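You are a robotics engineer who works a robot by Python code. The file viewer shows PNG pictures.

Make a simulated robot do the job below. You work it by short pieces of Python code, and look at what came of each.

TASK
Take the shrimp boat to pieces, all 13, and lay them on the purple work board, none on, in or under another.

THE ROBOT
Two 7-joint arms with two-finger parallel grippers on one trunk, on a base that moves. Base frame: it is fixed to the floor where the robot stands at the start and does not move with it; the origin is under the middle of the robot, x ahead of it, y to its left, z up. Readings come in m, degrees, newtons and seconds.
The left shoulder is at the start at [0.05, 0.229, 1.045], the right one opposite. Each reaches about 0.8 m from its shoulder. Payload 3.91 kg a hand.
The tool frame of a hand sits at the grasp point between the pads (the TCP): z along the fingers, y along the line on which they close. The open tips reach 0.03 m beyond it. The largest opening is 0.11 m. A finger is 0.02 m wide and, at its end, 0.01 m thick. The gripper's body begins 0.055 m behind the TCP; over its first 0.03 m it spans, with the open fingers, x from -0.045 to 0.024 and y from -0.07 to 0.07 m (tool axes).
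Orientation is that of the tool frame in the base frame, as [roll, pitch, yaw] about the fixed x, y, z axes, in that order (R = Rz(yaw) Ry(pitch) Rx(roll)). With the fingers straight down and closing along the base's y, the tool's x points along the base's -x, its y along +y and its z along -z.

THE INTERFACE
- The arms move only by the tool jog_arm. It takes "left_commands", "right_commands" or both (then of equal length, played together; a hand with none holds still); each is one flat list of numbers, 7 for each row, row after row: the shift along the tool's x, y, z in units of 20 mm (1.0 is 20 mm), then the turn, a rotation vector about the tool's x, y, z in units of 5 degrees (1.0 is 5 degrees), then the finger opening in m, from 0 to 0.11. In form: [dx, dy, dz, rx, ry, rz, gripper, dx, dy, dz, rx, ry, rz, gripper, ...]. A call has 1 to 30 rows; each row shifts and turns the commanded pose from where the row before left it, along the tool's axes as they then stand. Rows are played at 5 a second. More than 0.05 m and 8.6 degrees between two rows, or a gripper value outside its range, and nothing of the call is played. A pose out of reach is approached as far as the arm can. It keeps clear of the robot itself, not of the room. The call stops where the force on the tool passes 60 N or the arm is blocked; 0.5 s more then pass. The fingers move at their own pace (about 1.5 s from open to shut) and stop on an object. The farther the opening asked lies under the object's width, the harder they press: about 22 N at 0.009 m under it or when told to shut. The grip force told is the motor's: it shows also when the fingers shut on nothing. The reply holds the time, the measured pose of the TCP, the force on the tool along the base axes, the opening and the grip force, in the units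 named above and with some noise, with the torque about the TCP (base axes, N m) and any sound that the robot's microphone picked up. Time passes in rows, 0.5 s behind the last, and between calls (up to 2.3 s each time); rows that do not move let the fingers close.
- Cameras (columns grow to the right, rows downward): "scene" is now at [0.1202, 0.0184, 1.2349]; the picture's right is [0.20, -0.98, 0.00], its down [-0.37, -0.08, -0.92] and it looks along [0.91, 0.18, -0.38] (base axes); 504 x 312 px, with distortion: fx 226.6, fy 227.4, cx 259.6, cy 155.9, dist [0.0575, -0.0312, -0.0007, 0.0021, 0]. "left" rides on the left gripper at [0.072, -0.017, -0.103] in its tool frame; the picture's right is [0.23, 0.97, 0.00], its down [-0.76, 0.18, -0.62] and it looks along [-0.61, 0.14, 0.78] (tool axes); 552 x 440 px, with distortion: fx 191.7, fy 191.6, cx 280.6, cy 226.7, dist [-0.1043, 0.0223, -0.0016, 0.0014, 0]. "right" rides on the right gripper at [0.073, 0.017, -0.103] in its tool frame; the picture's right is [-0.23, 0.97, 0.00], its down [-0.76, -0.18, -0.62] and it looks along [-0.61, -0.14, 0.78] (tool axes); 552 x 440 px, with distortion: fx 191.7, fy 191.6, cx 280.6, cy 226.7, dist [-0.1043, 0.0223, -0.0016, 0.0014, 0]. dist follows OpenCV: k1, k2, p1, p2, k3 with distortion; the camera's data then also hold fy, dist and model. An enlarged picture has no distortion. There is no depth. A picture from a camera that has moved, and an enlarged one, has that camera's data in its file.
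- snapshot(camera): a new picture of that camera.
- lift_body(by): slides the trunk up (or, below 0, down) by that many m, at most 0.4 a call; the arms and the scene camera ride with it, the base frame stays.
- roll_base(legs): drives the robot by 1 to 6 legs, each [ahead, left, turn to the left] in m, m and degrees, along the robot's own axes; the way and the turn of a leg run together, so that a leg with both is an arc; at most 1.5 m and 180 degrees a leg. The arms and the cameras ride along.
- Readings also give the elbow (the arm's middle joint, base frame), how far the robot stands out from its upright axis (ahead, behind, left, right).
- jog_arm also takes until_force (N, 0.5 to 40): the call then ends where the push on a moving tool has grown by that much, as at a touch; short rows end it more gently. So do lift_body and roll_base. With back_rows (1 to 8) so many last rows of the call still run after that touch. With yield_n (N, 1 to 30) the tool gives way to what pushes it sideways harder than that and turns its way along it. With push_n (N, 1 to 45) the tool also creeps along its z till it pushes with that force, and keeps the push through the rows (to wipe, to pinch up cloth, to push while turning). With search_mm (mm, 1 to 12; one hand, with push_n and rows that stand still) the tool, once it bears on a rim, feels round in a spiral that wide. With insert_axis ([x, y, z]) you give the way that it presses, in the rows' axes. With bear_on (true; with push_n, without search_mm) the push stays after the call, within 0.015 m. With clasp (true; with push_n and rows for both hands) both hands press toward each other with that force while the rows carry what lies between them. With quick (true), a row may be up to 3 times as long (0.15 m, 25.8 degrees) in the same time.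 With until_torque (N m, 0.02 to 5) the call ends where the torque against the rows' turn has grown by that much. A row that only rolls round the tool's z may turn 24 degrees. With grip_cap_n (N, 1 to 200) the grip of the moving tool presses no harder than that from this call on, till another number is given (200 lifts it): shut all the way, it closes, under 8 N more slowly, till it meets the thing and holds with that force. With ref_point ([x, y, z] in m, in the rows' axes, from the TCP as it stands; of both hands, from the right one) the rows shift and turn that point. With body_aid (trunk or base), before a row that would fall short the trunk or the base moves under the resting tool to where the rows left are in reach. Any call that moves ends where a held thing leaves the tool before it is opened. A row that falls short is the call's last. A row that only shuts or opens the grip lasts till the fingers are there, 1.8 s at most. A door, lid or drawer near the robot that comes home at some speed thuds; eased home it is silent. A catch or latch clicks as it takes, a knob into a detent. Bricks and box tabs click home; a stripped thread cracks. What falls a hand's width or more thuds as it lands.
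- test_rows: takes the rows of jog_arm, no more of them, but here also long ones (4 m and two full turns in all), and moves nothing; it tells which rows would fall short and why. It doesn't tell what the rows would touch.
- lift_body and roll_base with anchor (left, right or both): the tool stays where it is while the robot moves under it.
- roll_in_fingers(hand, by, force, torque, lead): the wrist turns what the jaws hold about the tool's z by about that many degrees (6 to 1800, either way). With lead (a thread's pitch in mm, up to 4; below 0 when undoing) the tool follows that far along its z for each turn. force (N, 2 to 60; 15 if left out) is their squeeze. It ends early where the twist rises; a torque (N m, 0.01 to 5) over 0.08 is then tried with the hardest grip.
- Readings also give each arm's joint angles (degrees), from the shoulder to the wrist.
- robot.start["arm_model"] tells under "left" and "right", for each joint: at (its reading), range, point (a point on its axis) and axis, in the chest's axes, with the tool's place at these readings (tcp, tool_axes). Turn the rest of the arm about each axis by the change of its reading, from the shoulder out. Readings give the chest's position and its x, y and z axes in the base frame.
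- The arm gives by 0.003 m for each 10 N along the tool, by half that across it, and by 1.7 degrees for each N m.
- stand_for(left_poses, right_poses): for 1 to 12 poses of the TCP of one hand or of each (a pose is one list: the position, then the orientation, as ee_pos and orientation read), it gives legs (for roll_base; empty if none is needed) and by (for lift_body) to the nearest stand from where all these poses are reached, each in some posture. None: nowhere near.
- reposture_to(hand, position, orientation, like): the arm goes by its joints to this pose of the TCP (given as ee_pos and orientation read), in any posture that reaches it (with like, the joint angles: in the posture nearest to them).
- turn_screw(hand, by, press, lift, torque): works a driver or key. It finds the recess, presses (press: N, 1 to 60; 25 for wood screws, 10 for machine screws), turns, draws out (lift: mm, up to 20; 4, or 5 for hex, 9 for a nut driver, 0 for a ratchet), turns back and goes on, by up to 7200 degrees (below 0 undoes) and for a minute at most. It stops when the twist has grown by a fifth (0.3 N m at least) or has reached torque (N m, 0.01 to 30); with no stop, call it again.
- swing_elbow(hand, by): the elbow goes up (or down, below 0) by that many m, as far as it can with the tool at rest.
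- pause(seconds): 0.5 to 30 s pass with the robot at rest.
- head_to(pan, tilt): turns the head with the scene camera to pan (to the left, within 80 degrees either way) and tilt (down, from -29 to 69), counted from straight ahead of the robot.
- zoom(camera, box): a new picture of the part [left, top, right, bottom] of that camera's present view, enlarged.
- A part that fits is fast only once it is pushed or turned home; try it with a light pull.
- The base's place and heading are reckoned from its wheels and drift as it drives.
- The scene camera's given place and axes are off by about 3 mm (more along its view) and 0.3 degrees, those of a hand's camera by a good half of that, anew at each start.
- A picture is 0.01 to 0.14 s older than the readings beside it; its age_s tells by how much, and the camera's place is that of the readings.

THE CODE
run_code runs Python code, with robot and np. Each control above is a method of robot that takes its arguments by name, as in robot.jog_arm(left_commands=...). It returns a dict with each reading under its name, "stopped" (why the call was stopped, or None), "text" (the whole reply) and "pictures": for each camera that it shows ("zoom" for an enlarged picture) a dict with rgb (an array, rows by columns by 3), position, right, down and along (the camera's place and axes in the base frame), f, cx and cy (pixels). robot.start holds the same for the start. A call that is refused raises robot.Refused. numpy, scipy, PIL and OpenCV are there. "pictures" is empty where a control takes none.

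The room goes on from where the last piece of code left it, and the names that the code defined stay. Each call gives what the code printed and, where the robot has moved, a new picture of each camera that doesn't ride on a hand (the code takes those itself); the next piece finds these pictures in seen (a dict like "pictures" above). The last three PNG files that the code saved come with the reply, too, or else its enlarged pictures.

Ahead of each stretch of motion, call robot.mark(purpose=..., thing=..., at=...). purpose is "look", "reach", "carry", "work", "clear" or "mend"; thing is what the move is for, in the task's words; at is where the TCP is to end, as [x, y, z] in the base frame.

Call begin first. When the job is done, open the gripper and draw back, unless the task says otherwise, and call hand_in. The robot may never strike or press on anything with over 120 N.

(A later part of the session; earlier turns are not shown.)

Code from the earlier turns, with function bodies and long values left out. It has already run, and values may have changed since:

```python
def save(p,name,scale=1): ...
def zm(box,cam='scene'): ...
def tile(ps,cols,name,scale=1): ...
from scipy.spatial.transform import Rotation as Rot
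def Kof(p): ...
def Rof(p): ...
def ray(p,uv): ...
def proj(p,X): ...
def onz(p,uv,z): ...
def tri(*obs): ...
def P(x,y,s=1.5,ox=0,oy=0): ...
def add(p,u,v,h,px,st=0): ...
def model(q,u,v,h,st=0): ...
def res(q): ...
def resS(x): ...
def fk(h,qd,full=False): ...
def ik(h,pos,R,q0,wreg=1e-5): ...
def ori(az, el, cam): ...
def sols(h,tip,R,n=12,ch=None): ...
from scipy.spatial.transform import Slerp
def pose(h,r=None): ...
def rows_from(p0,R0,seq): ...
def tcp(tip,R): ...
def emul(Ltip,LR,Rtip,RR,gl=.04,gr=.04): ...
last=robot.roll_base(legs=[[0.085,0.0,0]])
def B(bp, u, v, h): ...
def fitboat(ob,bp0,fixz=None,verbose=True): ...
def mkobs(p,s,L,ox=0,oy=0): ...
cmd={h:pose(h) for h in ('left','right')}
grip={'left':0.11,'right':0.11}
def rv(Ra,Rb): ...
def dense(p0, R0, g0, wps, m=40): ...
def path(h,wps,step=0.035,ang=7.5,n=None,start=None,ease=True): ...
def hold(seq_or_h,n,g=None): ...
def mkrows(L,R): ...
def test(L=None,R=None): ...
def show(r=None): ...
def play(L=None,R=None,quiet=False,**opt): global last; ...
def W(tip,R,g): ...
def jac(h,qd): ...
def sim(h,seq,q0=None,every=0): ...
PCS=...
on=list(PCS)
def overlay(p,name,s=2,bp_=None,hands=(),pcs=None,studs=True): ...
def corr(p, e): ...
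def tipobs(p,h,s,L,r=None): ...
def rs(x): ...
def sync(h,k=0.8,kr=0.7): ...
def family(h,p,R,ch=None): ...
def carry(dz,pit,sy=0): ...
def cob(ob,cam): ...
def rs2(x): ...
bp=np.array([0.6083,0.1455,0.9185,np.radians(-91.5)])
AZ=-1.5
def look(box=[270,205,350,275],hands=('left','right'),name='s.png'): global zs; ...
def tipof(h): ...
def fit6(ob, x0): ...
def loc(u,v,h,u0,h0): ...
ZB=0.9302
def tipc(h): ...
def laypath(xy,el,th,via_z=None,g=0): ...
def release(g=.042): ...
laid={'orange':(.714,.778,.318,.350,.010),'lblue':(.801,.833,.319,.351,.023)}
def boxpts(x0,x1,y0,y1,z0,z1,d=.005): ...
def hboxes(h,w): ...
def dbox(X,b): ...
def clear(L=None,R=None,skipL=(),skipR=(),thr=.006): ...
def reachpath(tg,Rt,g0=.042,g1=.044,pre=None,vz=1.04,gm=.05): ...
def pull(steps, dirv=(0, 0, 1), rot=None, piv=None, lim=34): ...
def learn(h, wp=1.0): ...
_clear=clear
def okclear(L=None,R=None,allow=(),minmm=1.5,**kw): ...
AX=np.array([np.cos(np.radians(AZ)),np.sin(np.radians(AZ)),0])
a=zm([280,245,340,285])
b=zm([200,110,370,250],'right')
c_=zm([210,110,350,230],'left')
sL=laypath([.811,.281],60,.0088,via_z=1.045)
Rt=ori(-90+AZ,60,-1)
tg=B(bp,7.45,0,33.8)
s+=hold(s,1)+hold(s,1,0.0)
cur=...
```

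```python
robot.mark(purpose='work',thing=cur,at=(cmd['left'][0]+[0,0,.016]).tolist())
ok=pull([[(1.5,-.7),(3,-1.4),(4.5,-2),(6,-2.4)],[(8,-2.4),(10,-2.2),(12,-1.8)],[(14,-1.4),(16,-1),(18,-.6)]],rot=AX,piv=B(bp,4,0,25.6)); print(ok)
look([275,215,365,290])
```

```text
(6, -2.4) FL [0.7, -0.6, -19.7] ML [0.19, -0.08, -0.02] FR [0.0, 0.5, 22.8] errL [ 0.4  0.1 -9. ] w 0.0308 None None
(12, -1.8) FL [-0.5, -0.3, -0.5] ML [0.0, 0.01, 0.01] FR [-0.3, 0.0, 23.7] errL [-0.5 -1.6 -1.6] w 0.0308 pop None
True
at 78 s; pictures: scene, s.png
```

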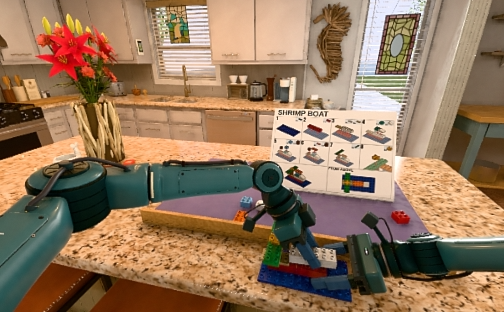

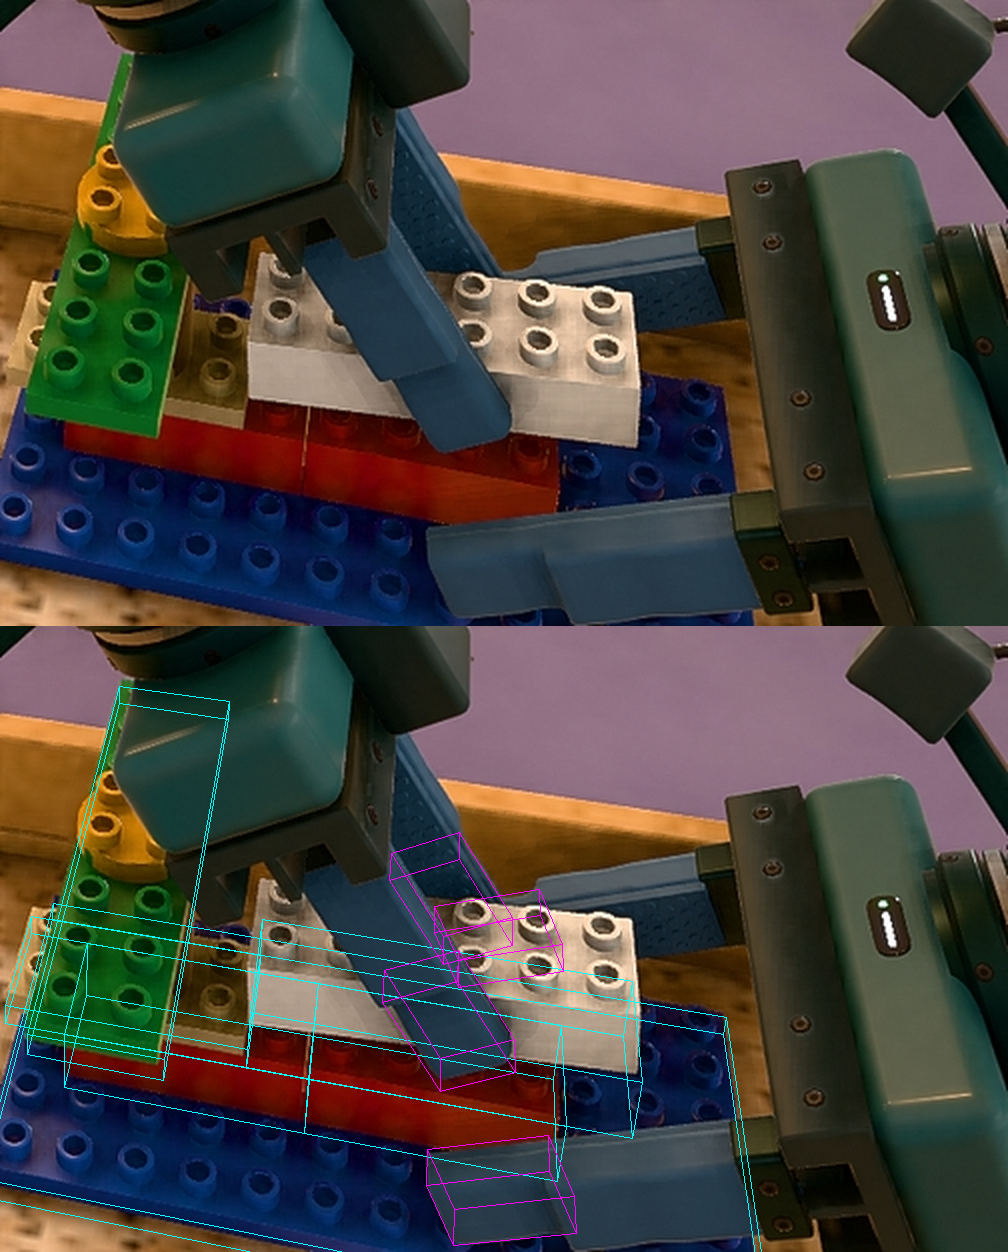

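```python
on.remove('white'); learn('left',.8)
def heldpts(name,tipuvh,Rgrip):
    u0,u1,v0,v1,h0,h1=PCS[name]; X=boxpts(u0*.016,u1*.016,v0*.016,v1*.016,h0/1000,h1/1000+.0036,d=.008)
    Xw=np.array([B(bp,x/.016,y/.016,z*1000) for x,y,z in X]); return (Xw-tcp(B(bp,*tipuvh),Rgrip))@Rgrip
def heldclear(s,Xt,skip_first=1):
    a=np.array([np.cos(bp[3]),np.sin(bp[3]),0]); b_=np.array([np.sin(bp[3]),-np.cos(bp[3]),0]); Mb=np.array([a,b_,[0,0,1]]).T; o=B(bp,0,0,0); out={}
    pR,RR=cmd['right']
    for k in range(skip_first,len(s)):
      for fr in (.5,1):
        p0,R0,_=s[k-1]; p1,R1,_=s[k]; p=p0+(p1-p0)*fr; R_=Rot.from_rotvec(rv(R0,R1)*fr).as_matrix()@R0
        X=p+Xt@R_.T; Xb=(X-o)@Mb; ds={}
        for m in on:
            u0,u1,v0,v1,h0,h1=PCS[m]; ds[m]=dbox(Xb,(u0*.016,u1*.016,v0*.016,v1*.016,h0/1000,h1/1000+.0036))
        Xr=X.copy(); Xr[:,0]-=.024*(X[:,1]-.16); ds['rim']=dbox(Xr,(.677,.690,-.18,.617,.9,.966))
        for m,(x0,x1,y0,y1,hh) in laid.items(): ds['laid '+m]=dbox(X,(x0,x1,y0,y1,.9,ZB+hh))
        for pn,ob_ in hboxes('right',grip['right']).items(): ds['R '+pn]=dbox((X-pR)@RR,ob_)
        for m,d in ds.items():
            if d<.015 and d<out.get(m,(9,))[0]: out[m]=(d,k)
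    print('held',{m:(round(v[0]*1000,1),v[1]) for m,v in out.items()},'ends',X.min(0).round(3),X.max(0).round(3)); return all(v[0]>.005 for v in out.values())
Xt=heldpts('white',(7.45,0,31.8),ori(-90+AZ,62,-1))
sL=laypath([.768,.440],62,.0062,via_z=1.05)
if heldclear(sL,Xt)&okclear(sL,None,allow=[('l','f','board')]):
    robot.mark(purpose='carry',thing=cur,at=sL[-1][0].tolist()); play(sL)
    save(zm([170,60,400,240],'left'),'l.png',2)
```

```text
learn left [-0.1 -0.5 -0.5] [-0.02 -0.04  0.01]
held {'yellow': (np.float64(15.0), 2), 'rim': (np.float64(13.8), 15)} ends [0.712 0.423 0.93 ] [0.809 0.457 0.953]
close [('l', 'f1', 'board', 1.5, 19), ('l', 'f2', 'board', 1.5, 19)] | ok [] | every row is in reach
L tip [0.7694 0.4408 0.9364] err mm [1.4 0.9 0. ] deg [-0.  -0.1 -0.4] F [-4.3, 0.2, 5.0] M [-0.13, 0.07, -0.08] w 0.0308 g 22.3 q [102, 38, -121, 69, 93, -48, 32] elb [0.4013, 0.5515, 1.2129]
R tip [0.6094 0.1272 0.9393] err mm [ 1.5  1.3 13.2] deg [ 1.2 -0.1 -0.2] F [0.6, -0.2, 22.5] M [0.51, 0.18, 0.02] w 0.0713 g 0.1 q [103, 29, -139, 85, -150, -41, 55] elb [0.4233, -0.2219, 1.2151]
t 81.8 chest [0.0965, 0.1487, 1.1689] stopped: None {"left joints allow a turn about the tool's z of": [200.0, -140.0], 'stops so far': 1}
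at 82 s; pictures: scene, l.png
```

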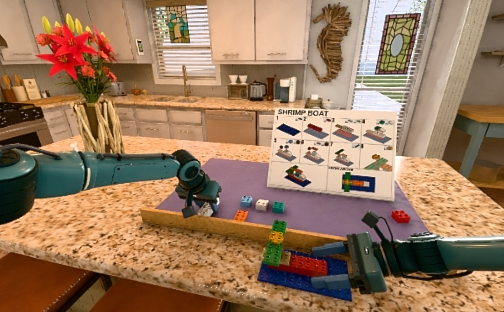

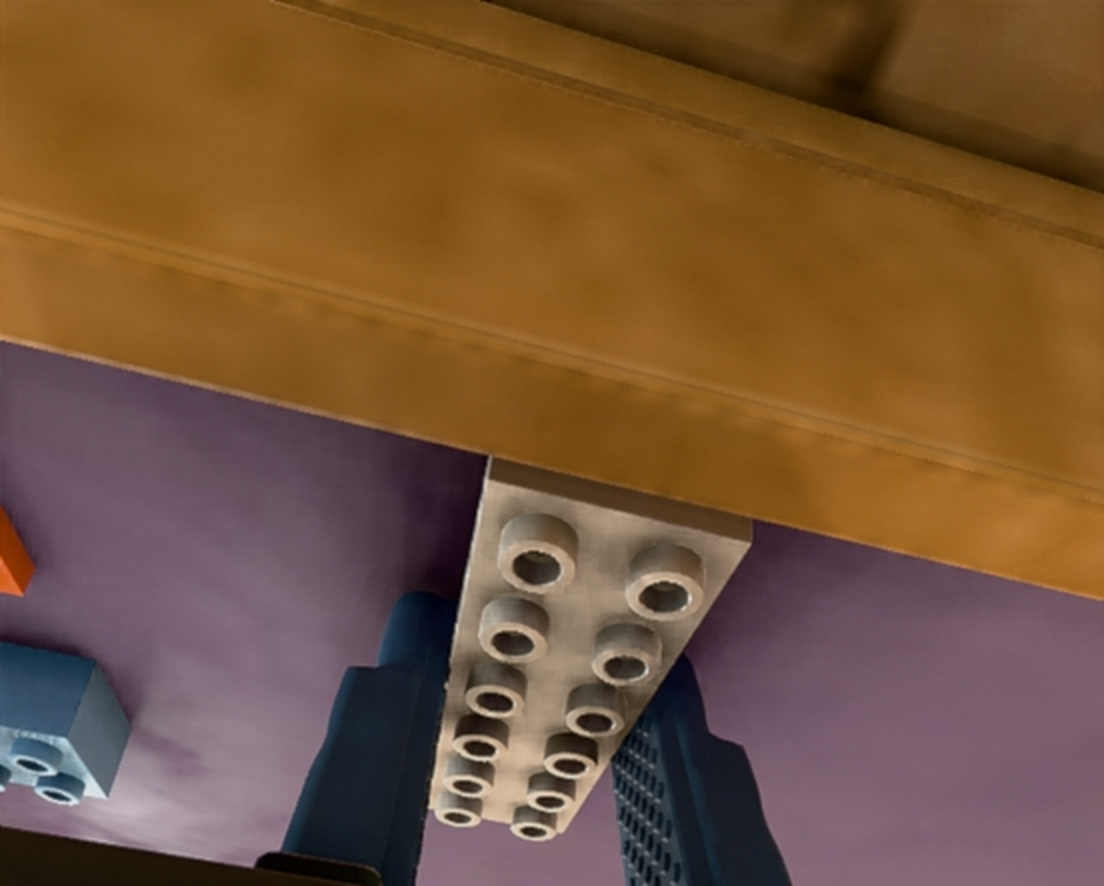

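```python
laid['white']=(.714,.811,.424,.457,.023)
def laypath(xy,el,th,via_z=None,g=0,az=None):
    t=tipc('left'); R0=cmd['left'][1]; Rl=ori(AZ if az is None else az,el,-1); end=np.array([xy[0],xy[1],ZB+th])
    vz=via_z or max(t[2]+.005,ZB+th+.075)
    mid=(t+end)/2; mid[2]=vz
    Rm=Slerp([0,1],Rot.from_matrix([R0,Rl]))(.55).as_matrix()
    wps=[]
    if vz-t[2]>.02: wps.append(W(t+[0,0,(vz-t[2])*.7],R0,g))
    wps+=[W(mid,Rm,g),W(end+[0,0,.045],Rl,g),W(end,Rl,g)]
    s=path('left',wps,step=.035,ang=7.5)
    e=s[-1]; s=s[:-1]+[(e[0]+[0,0,.002],e[1],g),e] if s[-2][0][2]-e[0][2]>.004 else s
    return s
Rt=ori(-90+AZ,70,-1); tg=B(bp,7.2,0,16.2)
s=reachpath(tg,Rt,g0=.040,g1=.041,pre=tg+[0,.004,.075],vz=1.04,gm=.044); s+=hold(s,1)+hold(s,1,0.0)
cR,CR=cmd['right']; sR=hold('right',len(s)-4)+[(cR+[0,0,-d],CR,.072) for d in (.002,.0035)]
keep=cmd['right']; cmd['right']=pose('right'); good=okclear(s,None,skipL=('white','redB')) if False else None
_clear(s,None,skipL=('white','redB')); cmd['right']=keep; print(test(s,sR))
```

```text
close: [('l', 'f2', 'other f2', np.float64(3.8), 17), ('l', 'f1', 'base', np.float64(2.8), 18), ('l', 'f2', 'base', np.float64(2.8), 18)]
every row is in reach
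at 82 s; pictures: scene
```

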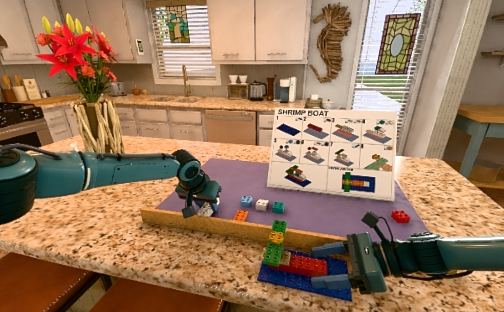

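```python
def release(g=.040,up=.001):
    robot.mark(purpose='clear',thing=cur,at=(cmd['left'][0]+[0,0,.04]).tolist())
    return [(cmd['left'][0]+[0,0,up],cmd['left'][1],g)]*2
play(L=release(.040),quiet=True); print(last['left_width'],last['left_ft_force'])
cur='red brick (bow)'; robot.mark(purpose='reach',thing=cur,at=s[-1][0].tolist())
play(s,sR); look([275,220,365,295])
```

```text
0.0402 [0.2, 0.4, 0.3]
L tip [0.6082 0.1271 0.9342] err mm [ 0.3  0.8 -0.5] deg [-0.  -0.2 -0.2] F [4.7, -0.8, -1.3] M [-0.01, -0.04, -0.01] w 0.0305 g 22.4 q [96, 17, -104, 79, 109, -62, -35] elb [0.4523, 0.4472, 1.1952]
R tip [0.6092 0.1273 0.9392] err mm [ 1.3  1.3 16.4] deg [ 1.7 -0.1 -0.1] F [-2.0, -1.5, 29.5] M [0.67, 0.18, -0.02] w 0.0714 g 0.1 q [102, 29, -139, 84, -150, -41, 54] elb [0.4227, -0.2221, 1.2165]
t 87.5 chest [0.0971, 0.1479, 1.1716] stopped: None {"left joints allow a turn about the tool's z of": [140.0, -230.0], "right joints allow a turn about the tool's z of": [120.0, -230.0], 'stops so far': 1}
at 88 s; pictures: scene, s.png
```

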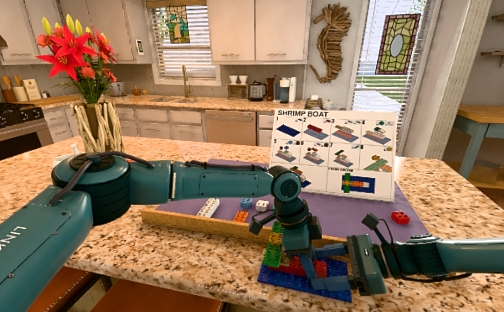

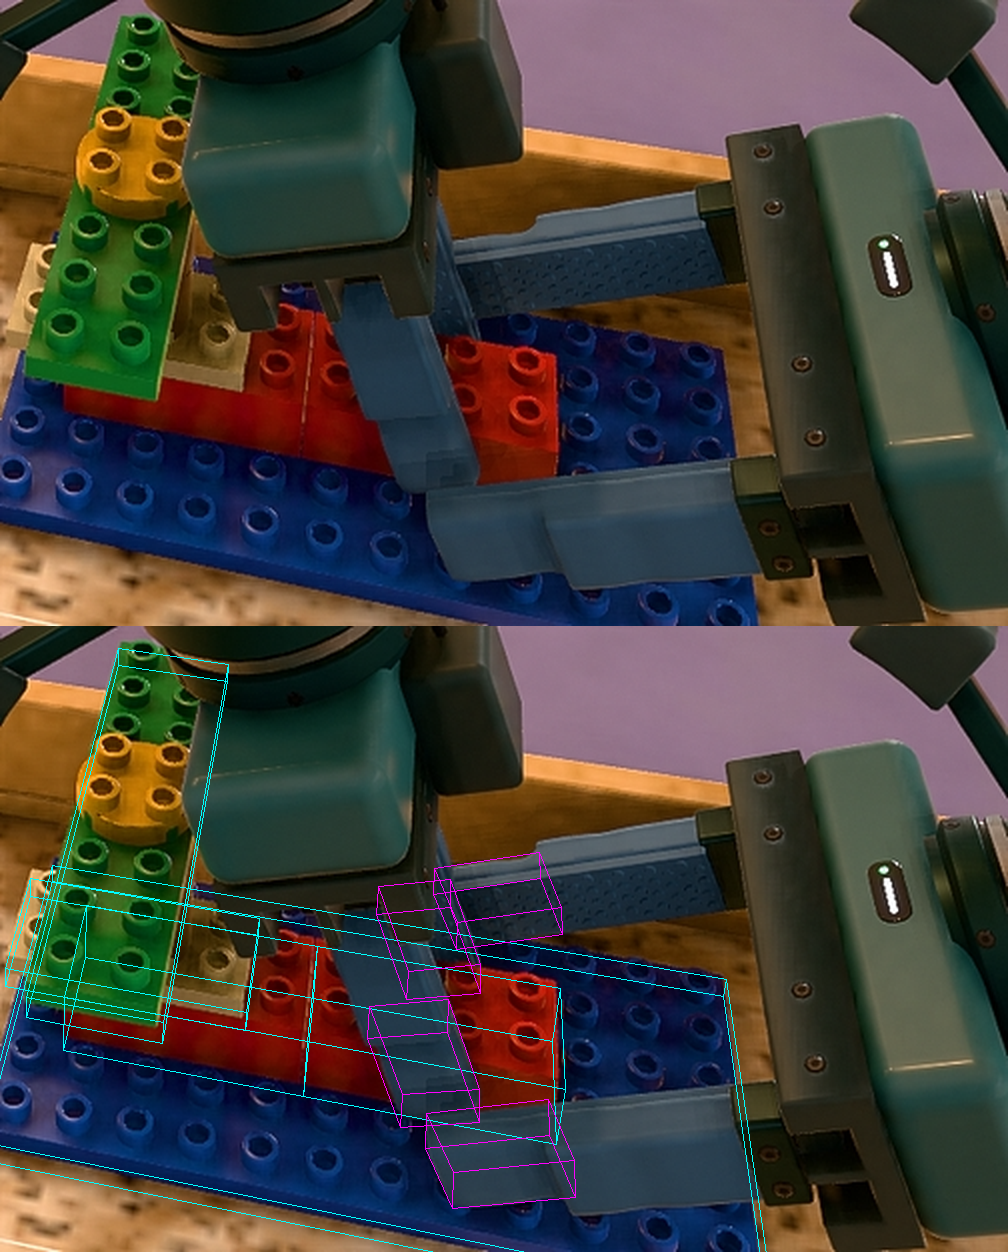

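```python
AY=np.array([-np.sin(np.radians(AZ)),np.cos(np.radians(AZ)),0])
robot.mark(purpose='work',thing=cur,at=(cmd['left'][0]+[0,0,.016]).tolist())
cmd0=(cmd['left'][0].copy(),cmd['left'][1].copy())
ok=pull([[(1,1.5),(2,3),(3.5,4.5),(5,5.5)],[(7,5.5),(9,5),(11,4)],[(13,3),(15,2),(17,1)]],dirv=(.08,0,1),rot=AY,piv=B(bp,7,-1.1,6.4)); print(ok)
look([275,215,365,290])
```

```text
(5, 5.5) FL [0.6, -1.5, -8.6] ML [0.05, -0.25, -0.02] FR [-1.2, -0.3, 29.8] errL [-0.2  0.4 -4.9] w 0.0305 pop None
(11, 4) FL [0.6, 0.3, 0.2] ML [-0.01, 0.03, 0.02] FR [-0.4, -0.9, 29.2] errL [ 0.1  1.6 -1.7] w 0.0305 None None
True
at 90 s; pictures: scene, s.png
```

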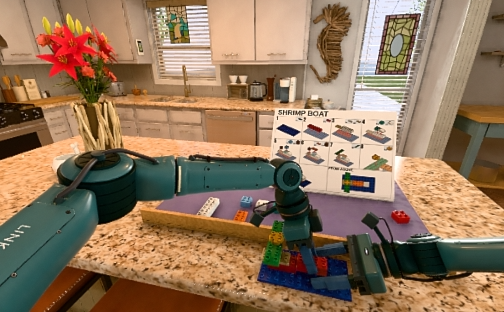

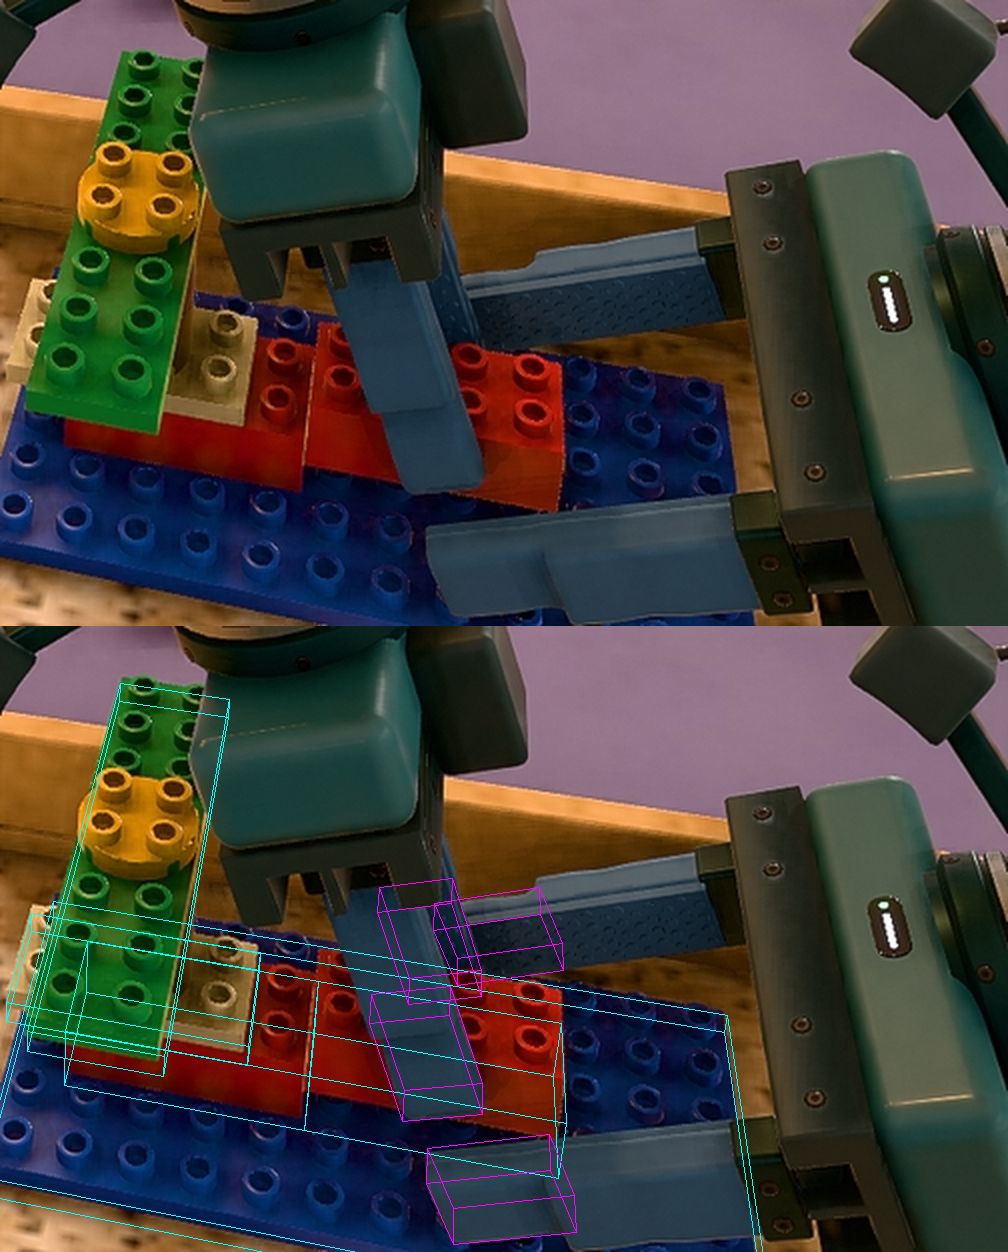

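```python
on.remove('redB'); learn('left',.8)
zs=zm([252,215,362,305]); save(zs,'s.png',3)
zR=zm([170,60,400,250],'right'); save(zR,'r.png',2)
```

```text
learn left [ 0.1  0.3 -0.4] [ 0.   -0.01 -0.07]
at 90 s; pictures: s.png, r.png
```

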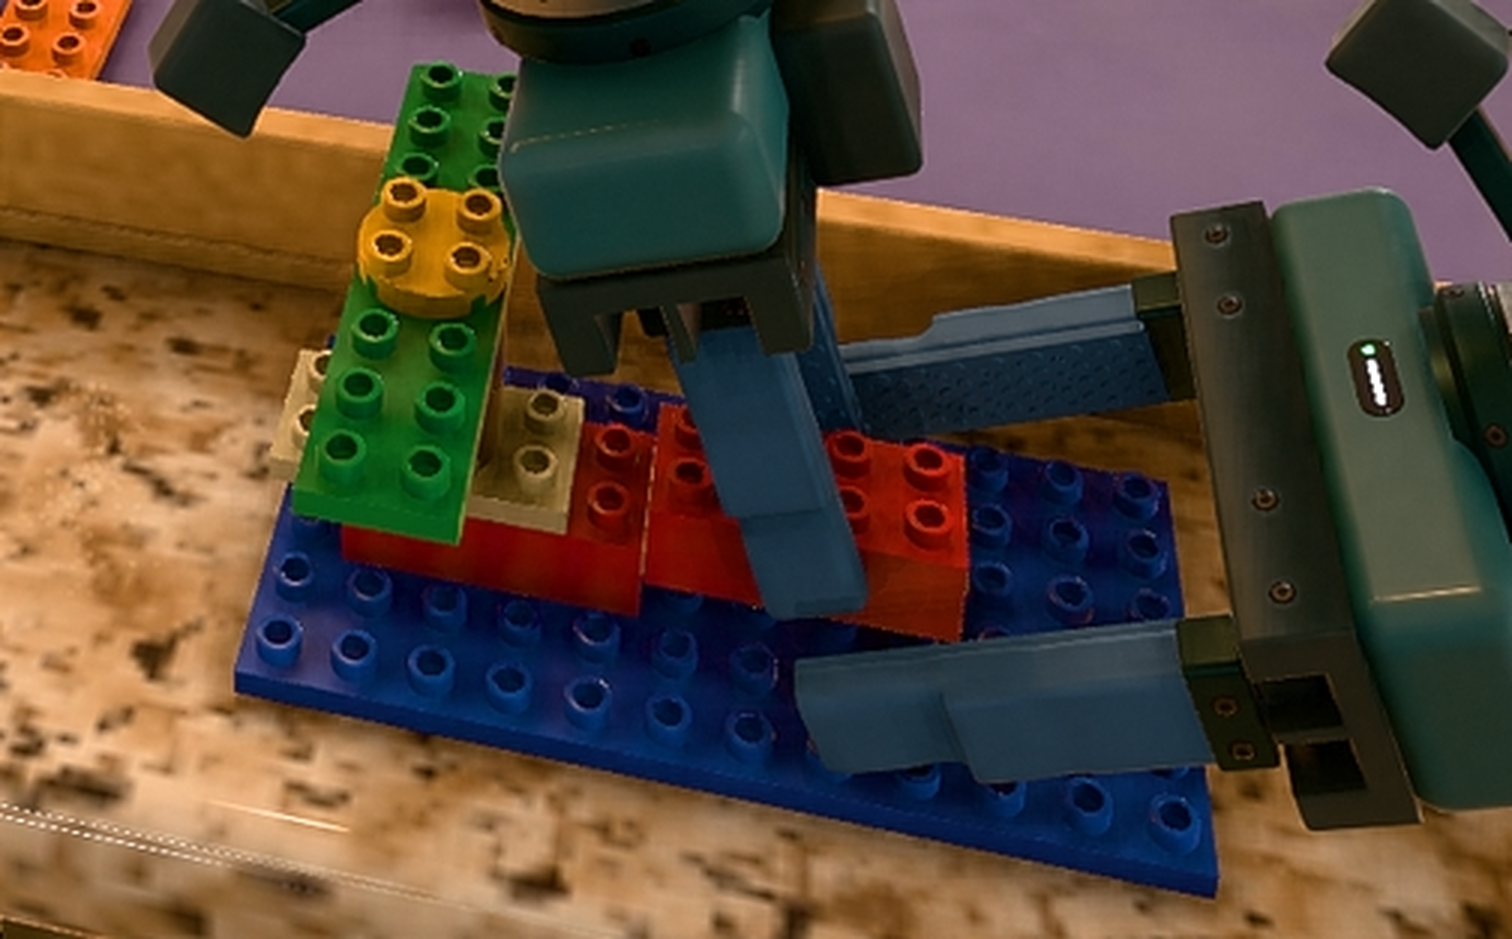

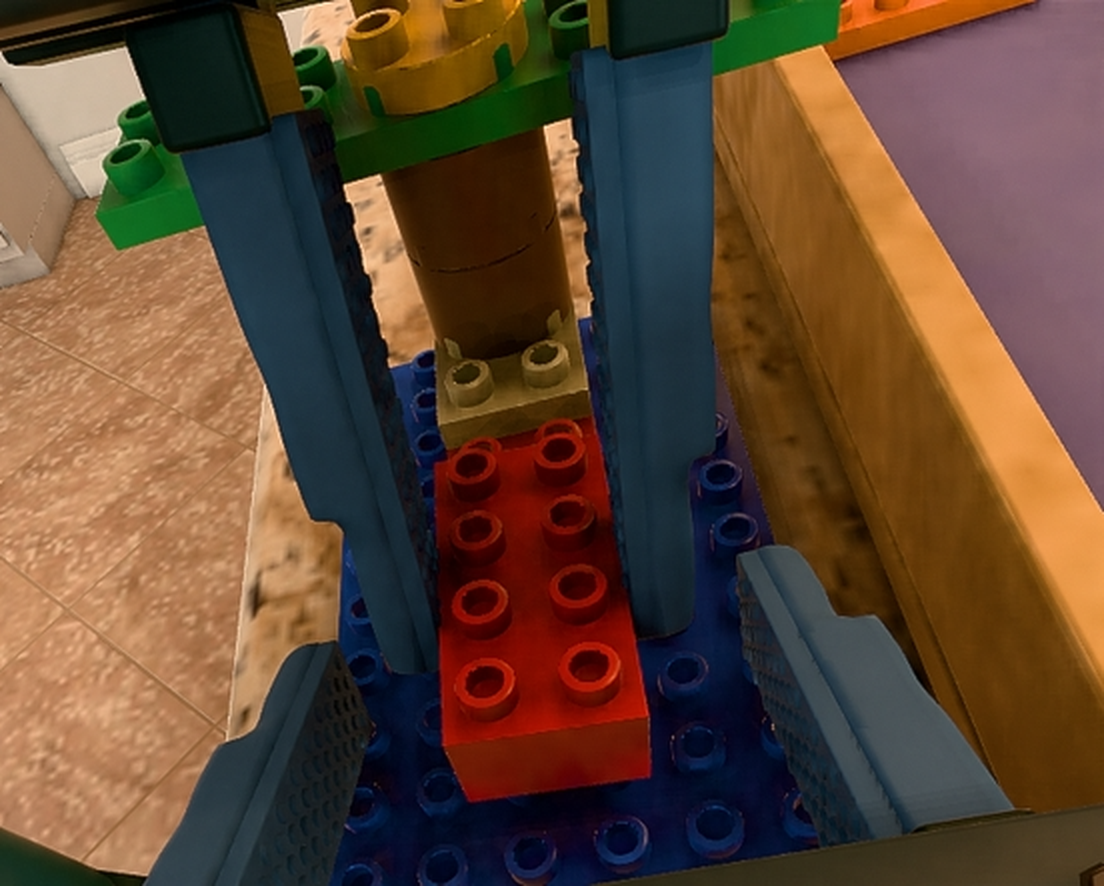

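```python
o3=mkobs(zs,3,[(.5,2.5,10,(278,636)),(11.5,2.5,10,(1177,817)),(4.5,2.5,10,(589,695)),(.5,1.5,10,(295,570)),(11.5,-2.5,10,(1138,492)),(10.5,-.5,10,(1071,595)),(1.5,3.5,80.4,(342,448)),(2.5,3.5,80.4,(424,464)),(1.5,-3.5,80.4,(440,75)),(1.5,.5,86.8,(389,244)),(2.5,.5,86.8,(468,258)),(1.5,-.5,86.8,(403,191)),(3.5,.5,35.6,(535,463)),(12,3,0,(1216,899)),(0,3,0,(234,693))])
bS=fitboat(cob(o3,'scene'),bp); fitboat(cob(o3,'scene'),bp,fixz=.9182); print(zs['position'],zs['along'])
o4=mkobs(zR,2,[(3.5,.5,35.6,(467,375)),(3.5,-.5,35.6,(542,357)),(2.5,3.5,80.4,(128,152)),(2.5,.5,86.8,(373,22)),(10.5,.5,10,(531,856)),(10.5,-.5,10,(622,843)),(10.5,-1.5,10,(715,829)),(9.5,-1.5,10,(699,746)),(8.5,-1.5,10,(684,673)),(3,4,70.4,(120,250)),(3,-4,70.4,(837,40))])
bR=fitboat(cob(o4,'right'),bp)
```

```text
[0.6112 0.1465 0.9191] -92.12 res max 1.1 rms 0.45
[0.6119 0.1465 0.9182] -92.16 res max 1.2 rms 0.49
[0.216  0.1671 1.3606] [ 0.9075  0.1829 -0.3781]
[0.6074 0.1634 0.9135] -91.08 res max 18.3 rms 6.54
at 90 s; pictures: none, as the robot has not moved
```

```python
def relabel(ob,b,cam):
    out=[]
    for p,u,v,h,px in cob(ob,cam):
        if h==10:
            cand=[(uu,vv) for uu in np.arange(.5,12) for vv in np.arange(-2.5,3)]; d=np.linalg.norm(proj(p,[B(b,uu,vv,h) for uu,vv in cand])-px,axis=1); u,v=cand[int(np.argmin(d))]
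        out.append((p,u,v,h,px))
    return out
o5=relabel(o4,[.610,.146,.9185,np.radians(-92.1)],'right'); print([(float(o[1]),float(o[2])) for o in o5]); bR=fitboat(o5,bp); print(tipof('right'))
```

```text
[(3.5, 0.5), (3.5, -0.5), (2.5, 3.5), (2.5, 0.5), (9.5, 0.5), (9.5, -0.5), (9.5, -1.5), (8.5, -1.5), (7.5, -1.5), (3.0, 4.0), (3.0, -4.0)]
[0.6078 0.1473 0.9188] -92.26 res max 2.7 rms 1.01
[0.608  0.1276 0.9403]
at 90 s; pictures: none, as the robot has not moved
```

```python
Xt=heldpts('redB',(7.15,0,15.7),ori(-90+AZ,70,-1))
bp=np.array([.6095,.1468,.9188,np.radians(-92.2)]); AB=-2.2
sL=laypath([.806,.388],70,.0093,via_z=1.045)
Rf2=ori(90+AB,10,1); tf2=B(bp,2.0,0,80.4+9.85)
cR,CR=cmd['right']
sR=[(cR+[0,0,d],CR,.072) for d in (.007,.014,.018,.019,.020)]
sR+=path('right',[W(B(bp,6.6,0,80),ori(90+AB,15,1),.06),W(B(bp,4.2,0,98),Rf2,.046),W(tf2+[0,0,.003],Rf2,.046)],step=.016,ang=4,start=sR[-1])
keep=cmd['right']; cmd['right']=(cR+[0,0,.0165],CR); _clear(sL,[(cR+[0,0,.018],CR,.072)]*3+sR[3:]); cmd['right']=keep
heldclear(sL,Xt); print(len(sL),len(sR),test(sL,sR))
```

```text
close: [('r', 'f1', 'base', np.float64(1.4), 1), ('r', 'f2', 'base', np.float64(1.4), 1), ('r', 'f1', 'green', np.float64(3.0), 15), ('r', 'f2', 'green', np.float64(3.0), 15), ('l', 'f1', 'board', np.float64(5.9), 19), ('l', 'f2', 'board', np.float64(5.9), 19)]
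held {} ends [0.771 0.371 0.93 ] [0.836 0.405 0.953]
19 15 every row is in reach
at 90 s; pictures: scene
```

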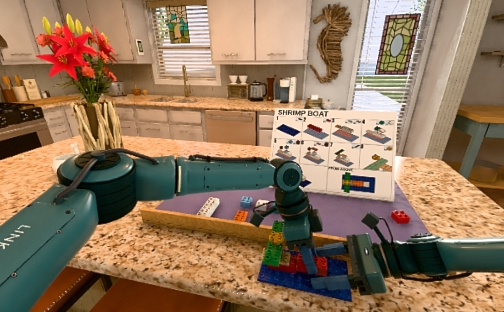

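```python
robot.mark(purpose='carry',thing=cur,at=sL[-1][0].tolist()); play(sL,sR)
learn('right')
zR=zm([170,90,400,250],'right'); save(zR,'r.png',2); look([250,205,350,280])
```

```text
L tip [0.8079 0.3892 0.9403] err mm [2.  1.2 0.8] deg [ 0.1  0.1 -0.3] F [0.9, 1.2, 8.6] M [-0.01, 0.16, -0.04] w 0.0305 g 21.9 q [96, 19, -116, 40, 106, -60, 18] elb [0.4446, 0.4631, 1.1905]
R tip [0.6098 0.2109 1.0118] err mm [-2.1  0.2  0. ] deg [-0.5 -0.1  0.1] F [0.2, 0.4, 0.1] M [0.02, 0.0, -0.02] w 0.0461 g 0.0 q [99, 25, -128, 85, -141, -39, 51] elb [0.435, -0.2005, 1.2077]
t 94.5 chest [0.0973, 0.1476, 1.1732] stopped: None {"left joints allow a turn about the tool's z of": [190.0, -160.0], "right joints allow a turn about the tool's z of": [130.0, -230.0], 'stops so far': 1}
learn right [-1.9  0.1  0. ] [-0.3  -0.08  0.06]
at 95 s; pictures: scene, r.png, s.png
```

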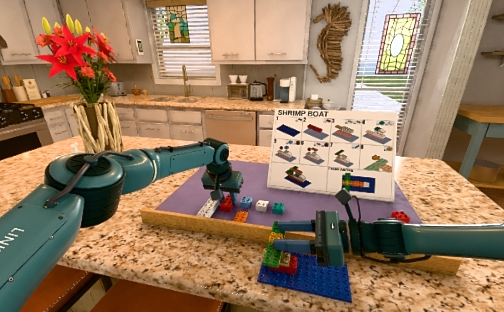

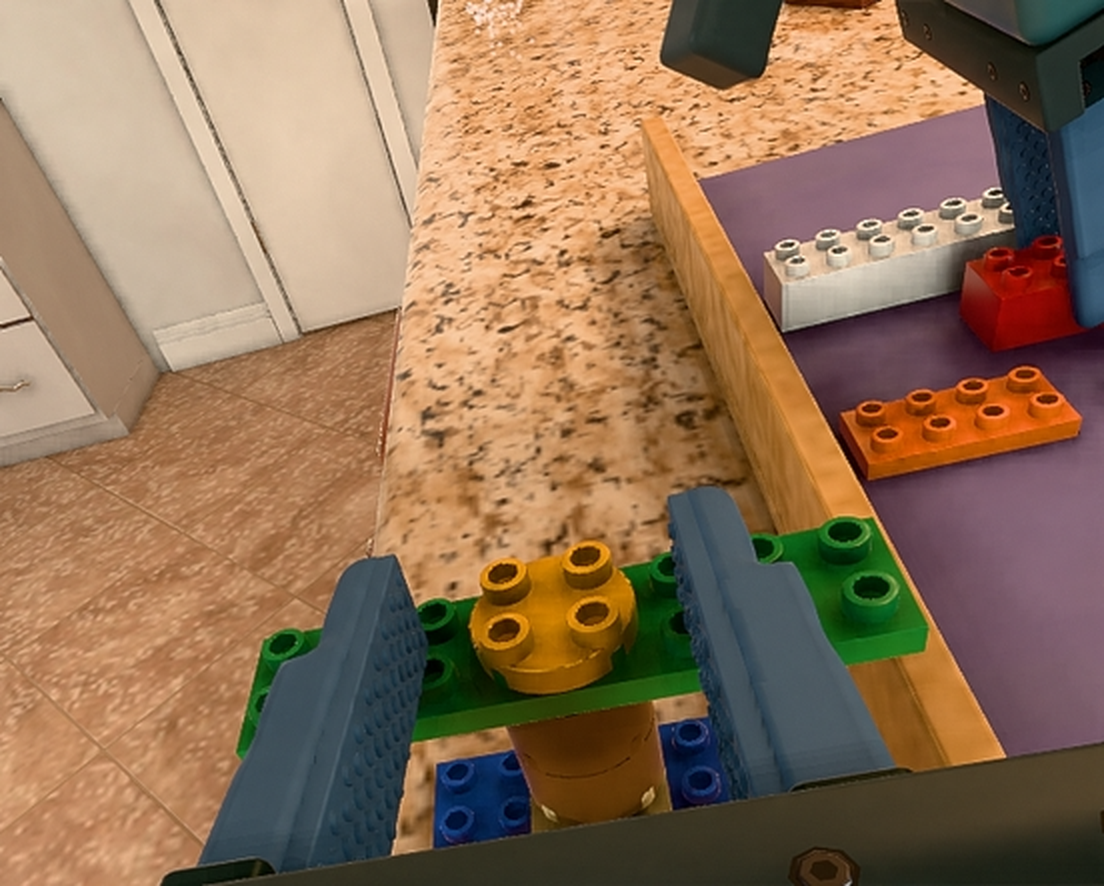

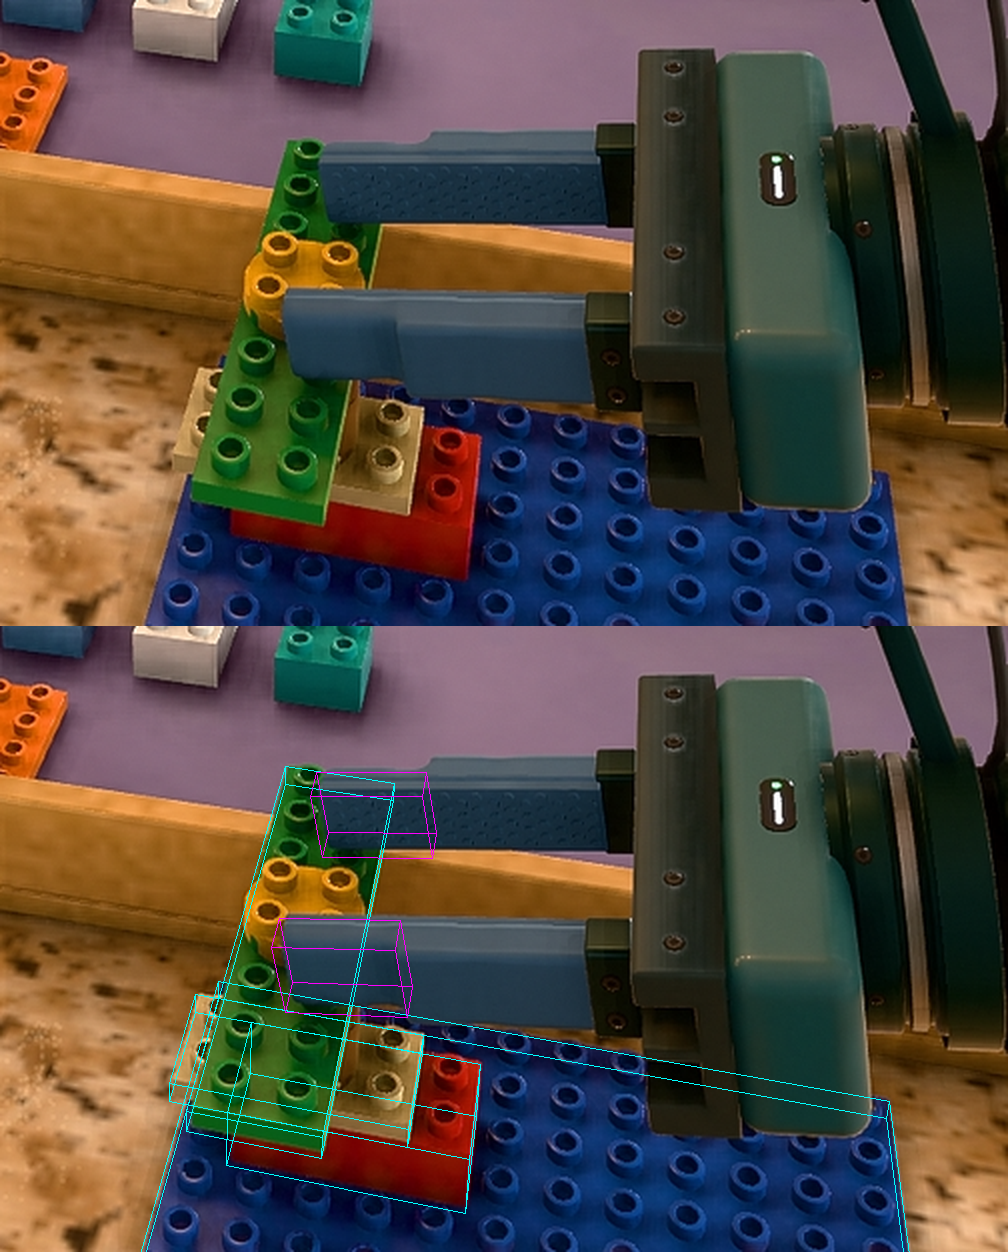

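```python
laid['redB']=(.772,.837,.372,.405,.023)
o6=mkobs(zR,2,[(1.5,.5,86.8,(504,574)),(1.5,-.5,86.8,(586,555)),(2.5,.5,86.8,(505,632)),(2.5,-.5,86.8,(594,613)),(1.5,3.5,80.4,(285,642)),(1.5,-3.5,80.4,(845,532)),(2.5,-3.5,80.4,(870,590)),(3,-4,70.4,(922,652)),(3,-4,76.8,(929,624)),(1,4,76.8,(263,640)),(.5,1.5,10,(459,773)),(.5,-1.5,10,(690,733))])
bR=fitboat(relabel(o6,bp,'right'),bp)
def inboat(X,b):
    a=np.array([np.cos(b[3]),np.sin(b[3]),0]); b_=np.array([np.sin(b[3]),-np.cos(b[3]),0]); d=np.array(X)-b[:3]
    return np.array([6+d@a/.016,d@b_*1000,d[2]*1000])
print('R tip u, v mm, h mm',inboat(tipof('right'),bR))
Ry=ori(AB,88,-1); tgy=B(bp,2,0,78)
t=tipc('left'); R0=cmd['left'][1]
s=path('left',[W(t+[-.004,0,.055],R0,.040),W([.68,.29,1.05],ori(AB,80,-1),.046),W(tgy+[0,0,.032],Ry,.046)],start=(*cmd['left'],.040),step=.035)
if okclear(s,None,skipL=('redB',)):
    play(L=release(.040,.0025),quiet=True)
    cur='yellow round plate'; robot.mark(purpose='reach',thing=cur,at=tcp(tgy,Ry).tolist())
    play(s); learn('left')
    zL=zm([190,90,370,240],'left'); save(zL,'l.png',2); look([245,200,335,275])
```

```text
[0.6073 0.1484 0.9177] -92.08 res max 1.7 rms 0.75
R tip u, v mm, h mm [ 2.0922 -0.2489 94.1193]
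close [] | ok [] | every row is in reach
L tip [0.6106 0.2129 1.0282] err mm [-1.1  2.  -0.6] deg [0.2 0.4 0. ] F [-0.1, -0.5, 0.0] M [0.04, -0.02, -0.01] w 0.0455 g 0.0 q [117, 16, -116, 80, 117, -78, 54] elb [0.4253, 0.4457, 1.2987]
R tip [0.61   0.2111 1.0115] err mm [ 0.1  0.2 -0.3] deg [-0.3  0.   0.2] F [0.6, -0.4, -0.1] M [0.02, 0.02, 0.01] w 0.0461 g 0.1 q [100, 25, -128, 85, -141, -39, 51] elb [0.4372, -0.1978, 1.2053]
t 99.0 chest [0.0988, 0.1477, 1.1688] stopped: None {"left joints allow a turn about the tool's z of": [230.0, -130.0], 'stops so far': 1}
learn left [-0.3  0.5 -0.2] [ 0.    0.06 -0.  ]
at 99 s; pictures: scene, l.png, s.png
```

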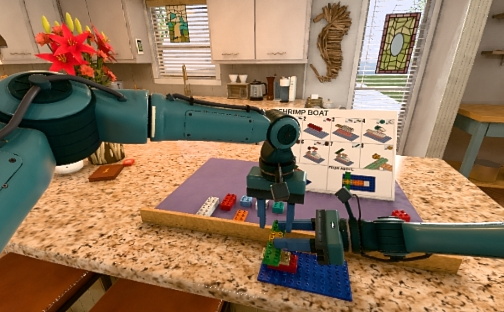

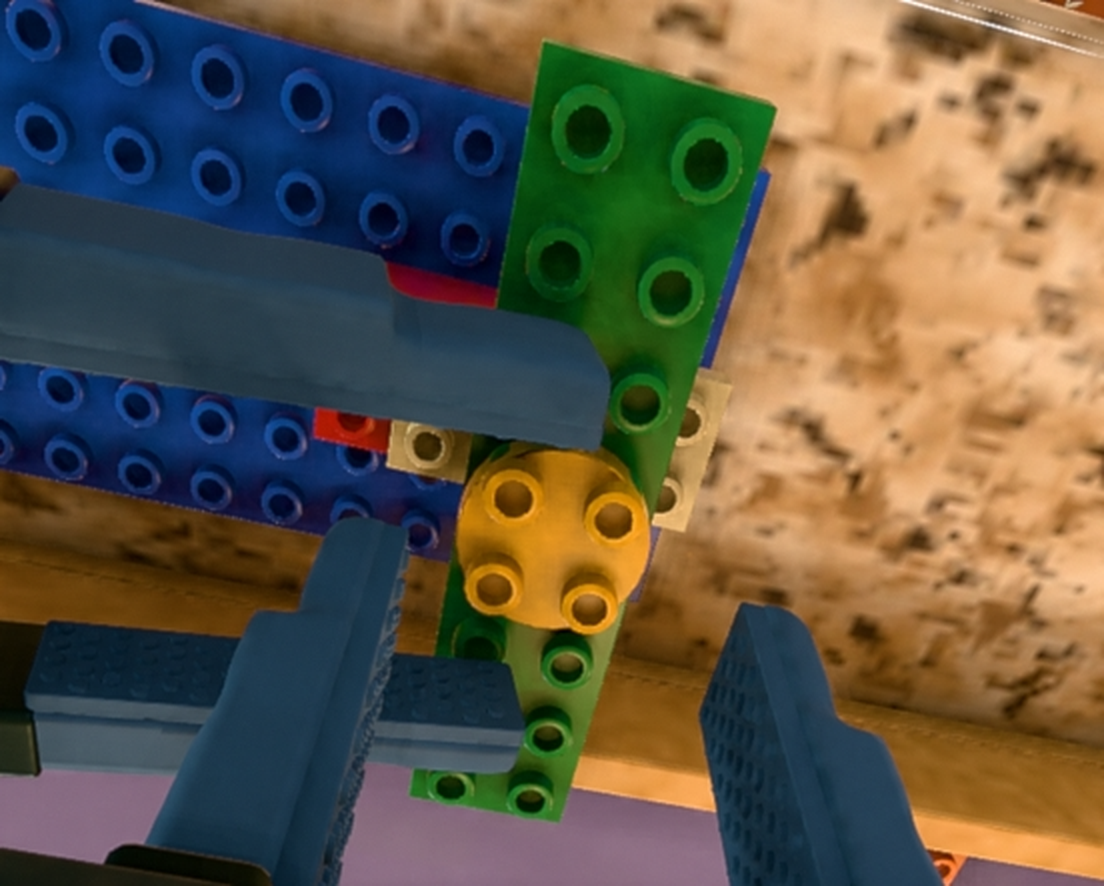

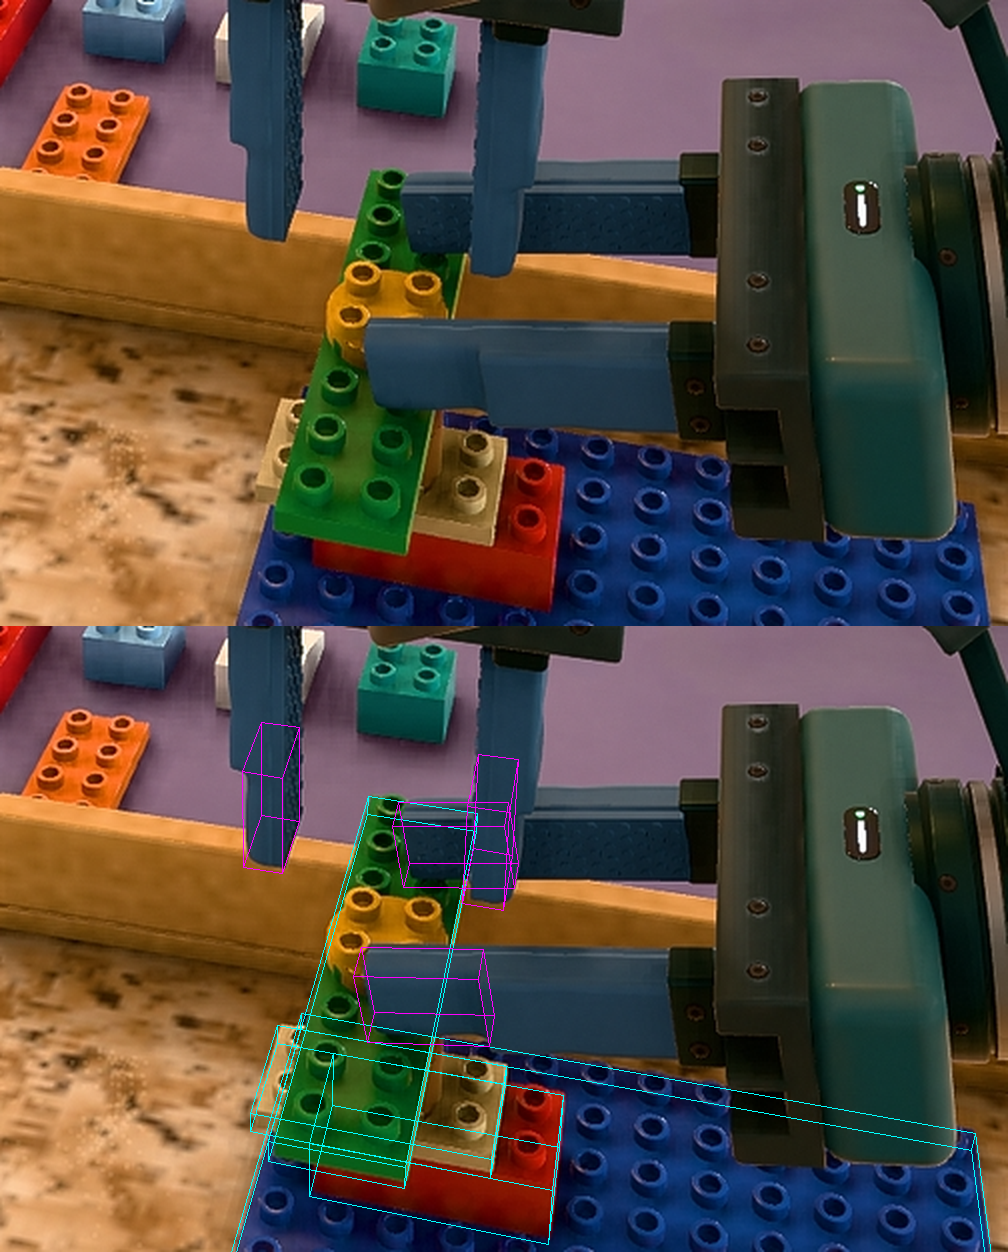

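```python
o7=mkobs(zL,2,[(2.5,3.5,80.4,(588,128)),(1.5,3.5,80.4,(706,164)),(2.5,2.5,80.4,(559,261)),(1.5,2.5,80.4,(671,292)),(1.5,1.5,80.4,(640,403)),(2.5,.5,86.8,(513,497)),(1.5,.5,86.8,(616,519)),(2.5,-.5,86.8,(493,590)),(1.5,-.5,86.8,(589,609)),(1.5,-1.5,80.4,(566,665)),(1.5,-2.5,80.4,(546,737)),(1.5,-3.5,80.4,(529,798)),(2.5,-3.5,80.4,(450,788)),(3,4,76.8,(543,41)),(1,4,76.8,(776,106)),(3.5,.5,35.6,(428,443))])
bL=fitboat(cob(o7,'left'),bp); print('L tip u,v,h',inboat(tipof('left'),bL))
def relgoal(h,b,u,v,hh):
    # commanded tip that brings the measured tip to (u,v,h) of a boat pose seen by this hand's camera
    return tipc(h)+B(b,u,v,hh)-tipof(h)
tgy=relgoal('left',bL,2,0,77.3); print(tgy,B(bp,2,0,77.3))
```

```text
[0.6128 0.1441 0.9176] -91.45 res max 36.9 rms 6.87
L tip u,v,h [  1.7043   3.8591 110.6618]
[0.6154 0.2065 0.9953] [0.612  0.2108 0.9961]
at 99 s; pictures: none, as the robot has not moved
```

```python
o7[-1]=(zL,3.5,-.5,35.6,o7[-1][4])
bL=fitboat(cob(o7,'left'),bp); print('L tip u,v,h',inboat(tipof('left'),bL))
tgy=relgoal('left',bL,2,0,77.3); print(tgy,B(bp,2,0,77.3))
```

```text
[0.6116 0.1439 0.9169] -92.09 res max 2.1 rms 0.83
L tip u,v,h [  1.6926   3.4902 111.3404]
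[0.615  0.2062 0.9946] [0.612  0.2108 0.9961]
at 99 s; pictures: none, as the robot has not moved
```

```python
tgy=np.array([.6127,.2070,.9953])
cR,CR=cmd['right']; R_hover=(cR.copy(),CR.copy())
sR=[(cR+[0,0,-d],CR,.046) for d in (.002,.004,.006,.009,.012,.014)]
s=path('left',[W(tgy+[0,0,.014],Ry,.044),W(tgy,Ry,.040)],step=.011); s+=hold(s,1)+hold(s,1,0.0)
play(s,sR); look([258,213,313,258])
```

```text
L tip [0.6149 0.2098 0.9969] err mm [2.2 2.5 1.6] deg [0.7 0.2 0.2] F [-0.6, 9.4, 1.6] M [0.19, 0.01, 0.0] w 0.031 g 22.0 q [114, 15, -118, 80, 115, -74, 54] elb [0.4299, 0.4404, 1.2874]
R tip [0.6134 0.2105 1.0106] err mm [ 3.4 -0.5 12. ] deg [ 1.3 -0.2 -0. ] F [3.7, -4.1, 20.5] M [0.51, 0.15, -0.02] w 0.0462 g 0.0 q [98, 26, -127, 84, -141, -40, 50] elb [0.4361, -0.2008, 1.1974]
t 101.0 chest [0.0971, 0.1484, 1.172] stopped: None {"left joints allow a turn about the tool's z of": [230.0, -130.0], "right joints allow a turn about the tool's z of": [130.0, -230.0], 'stops so far': 1}
at 101 s; pictures: scene, s.png
```

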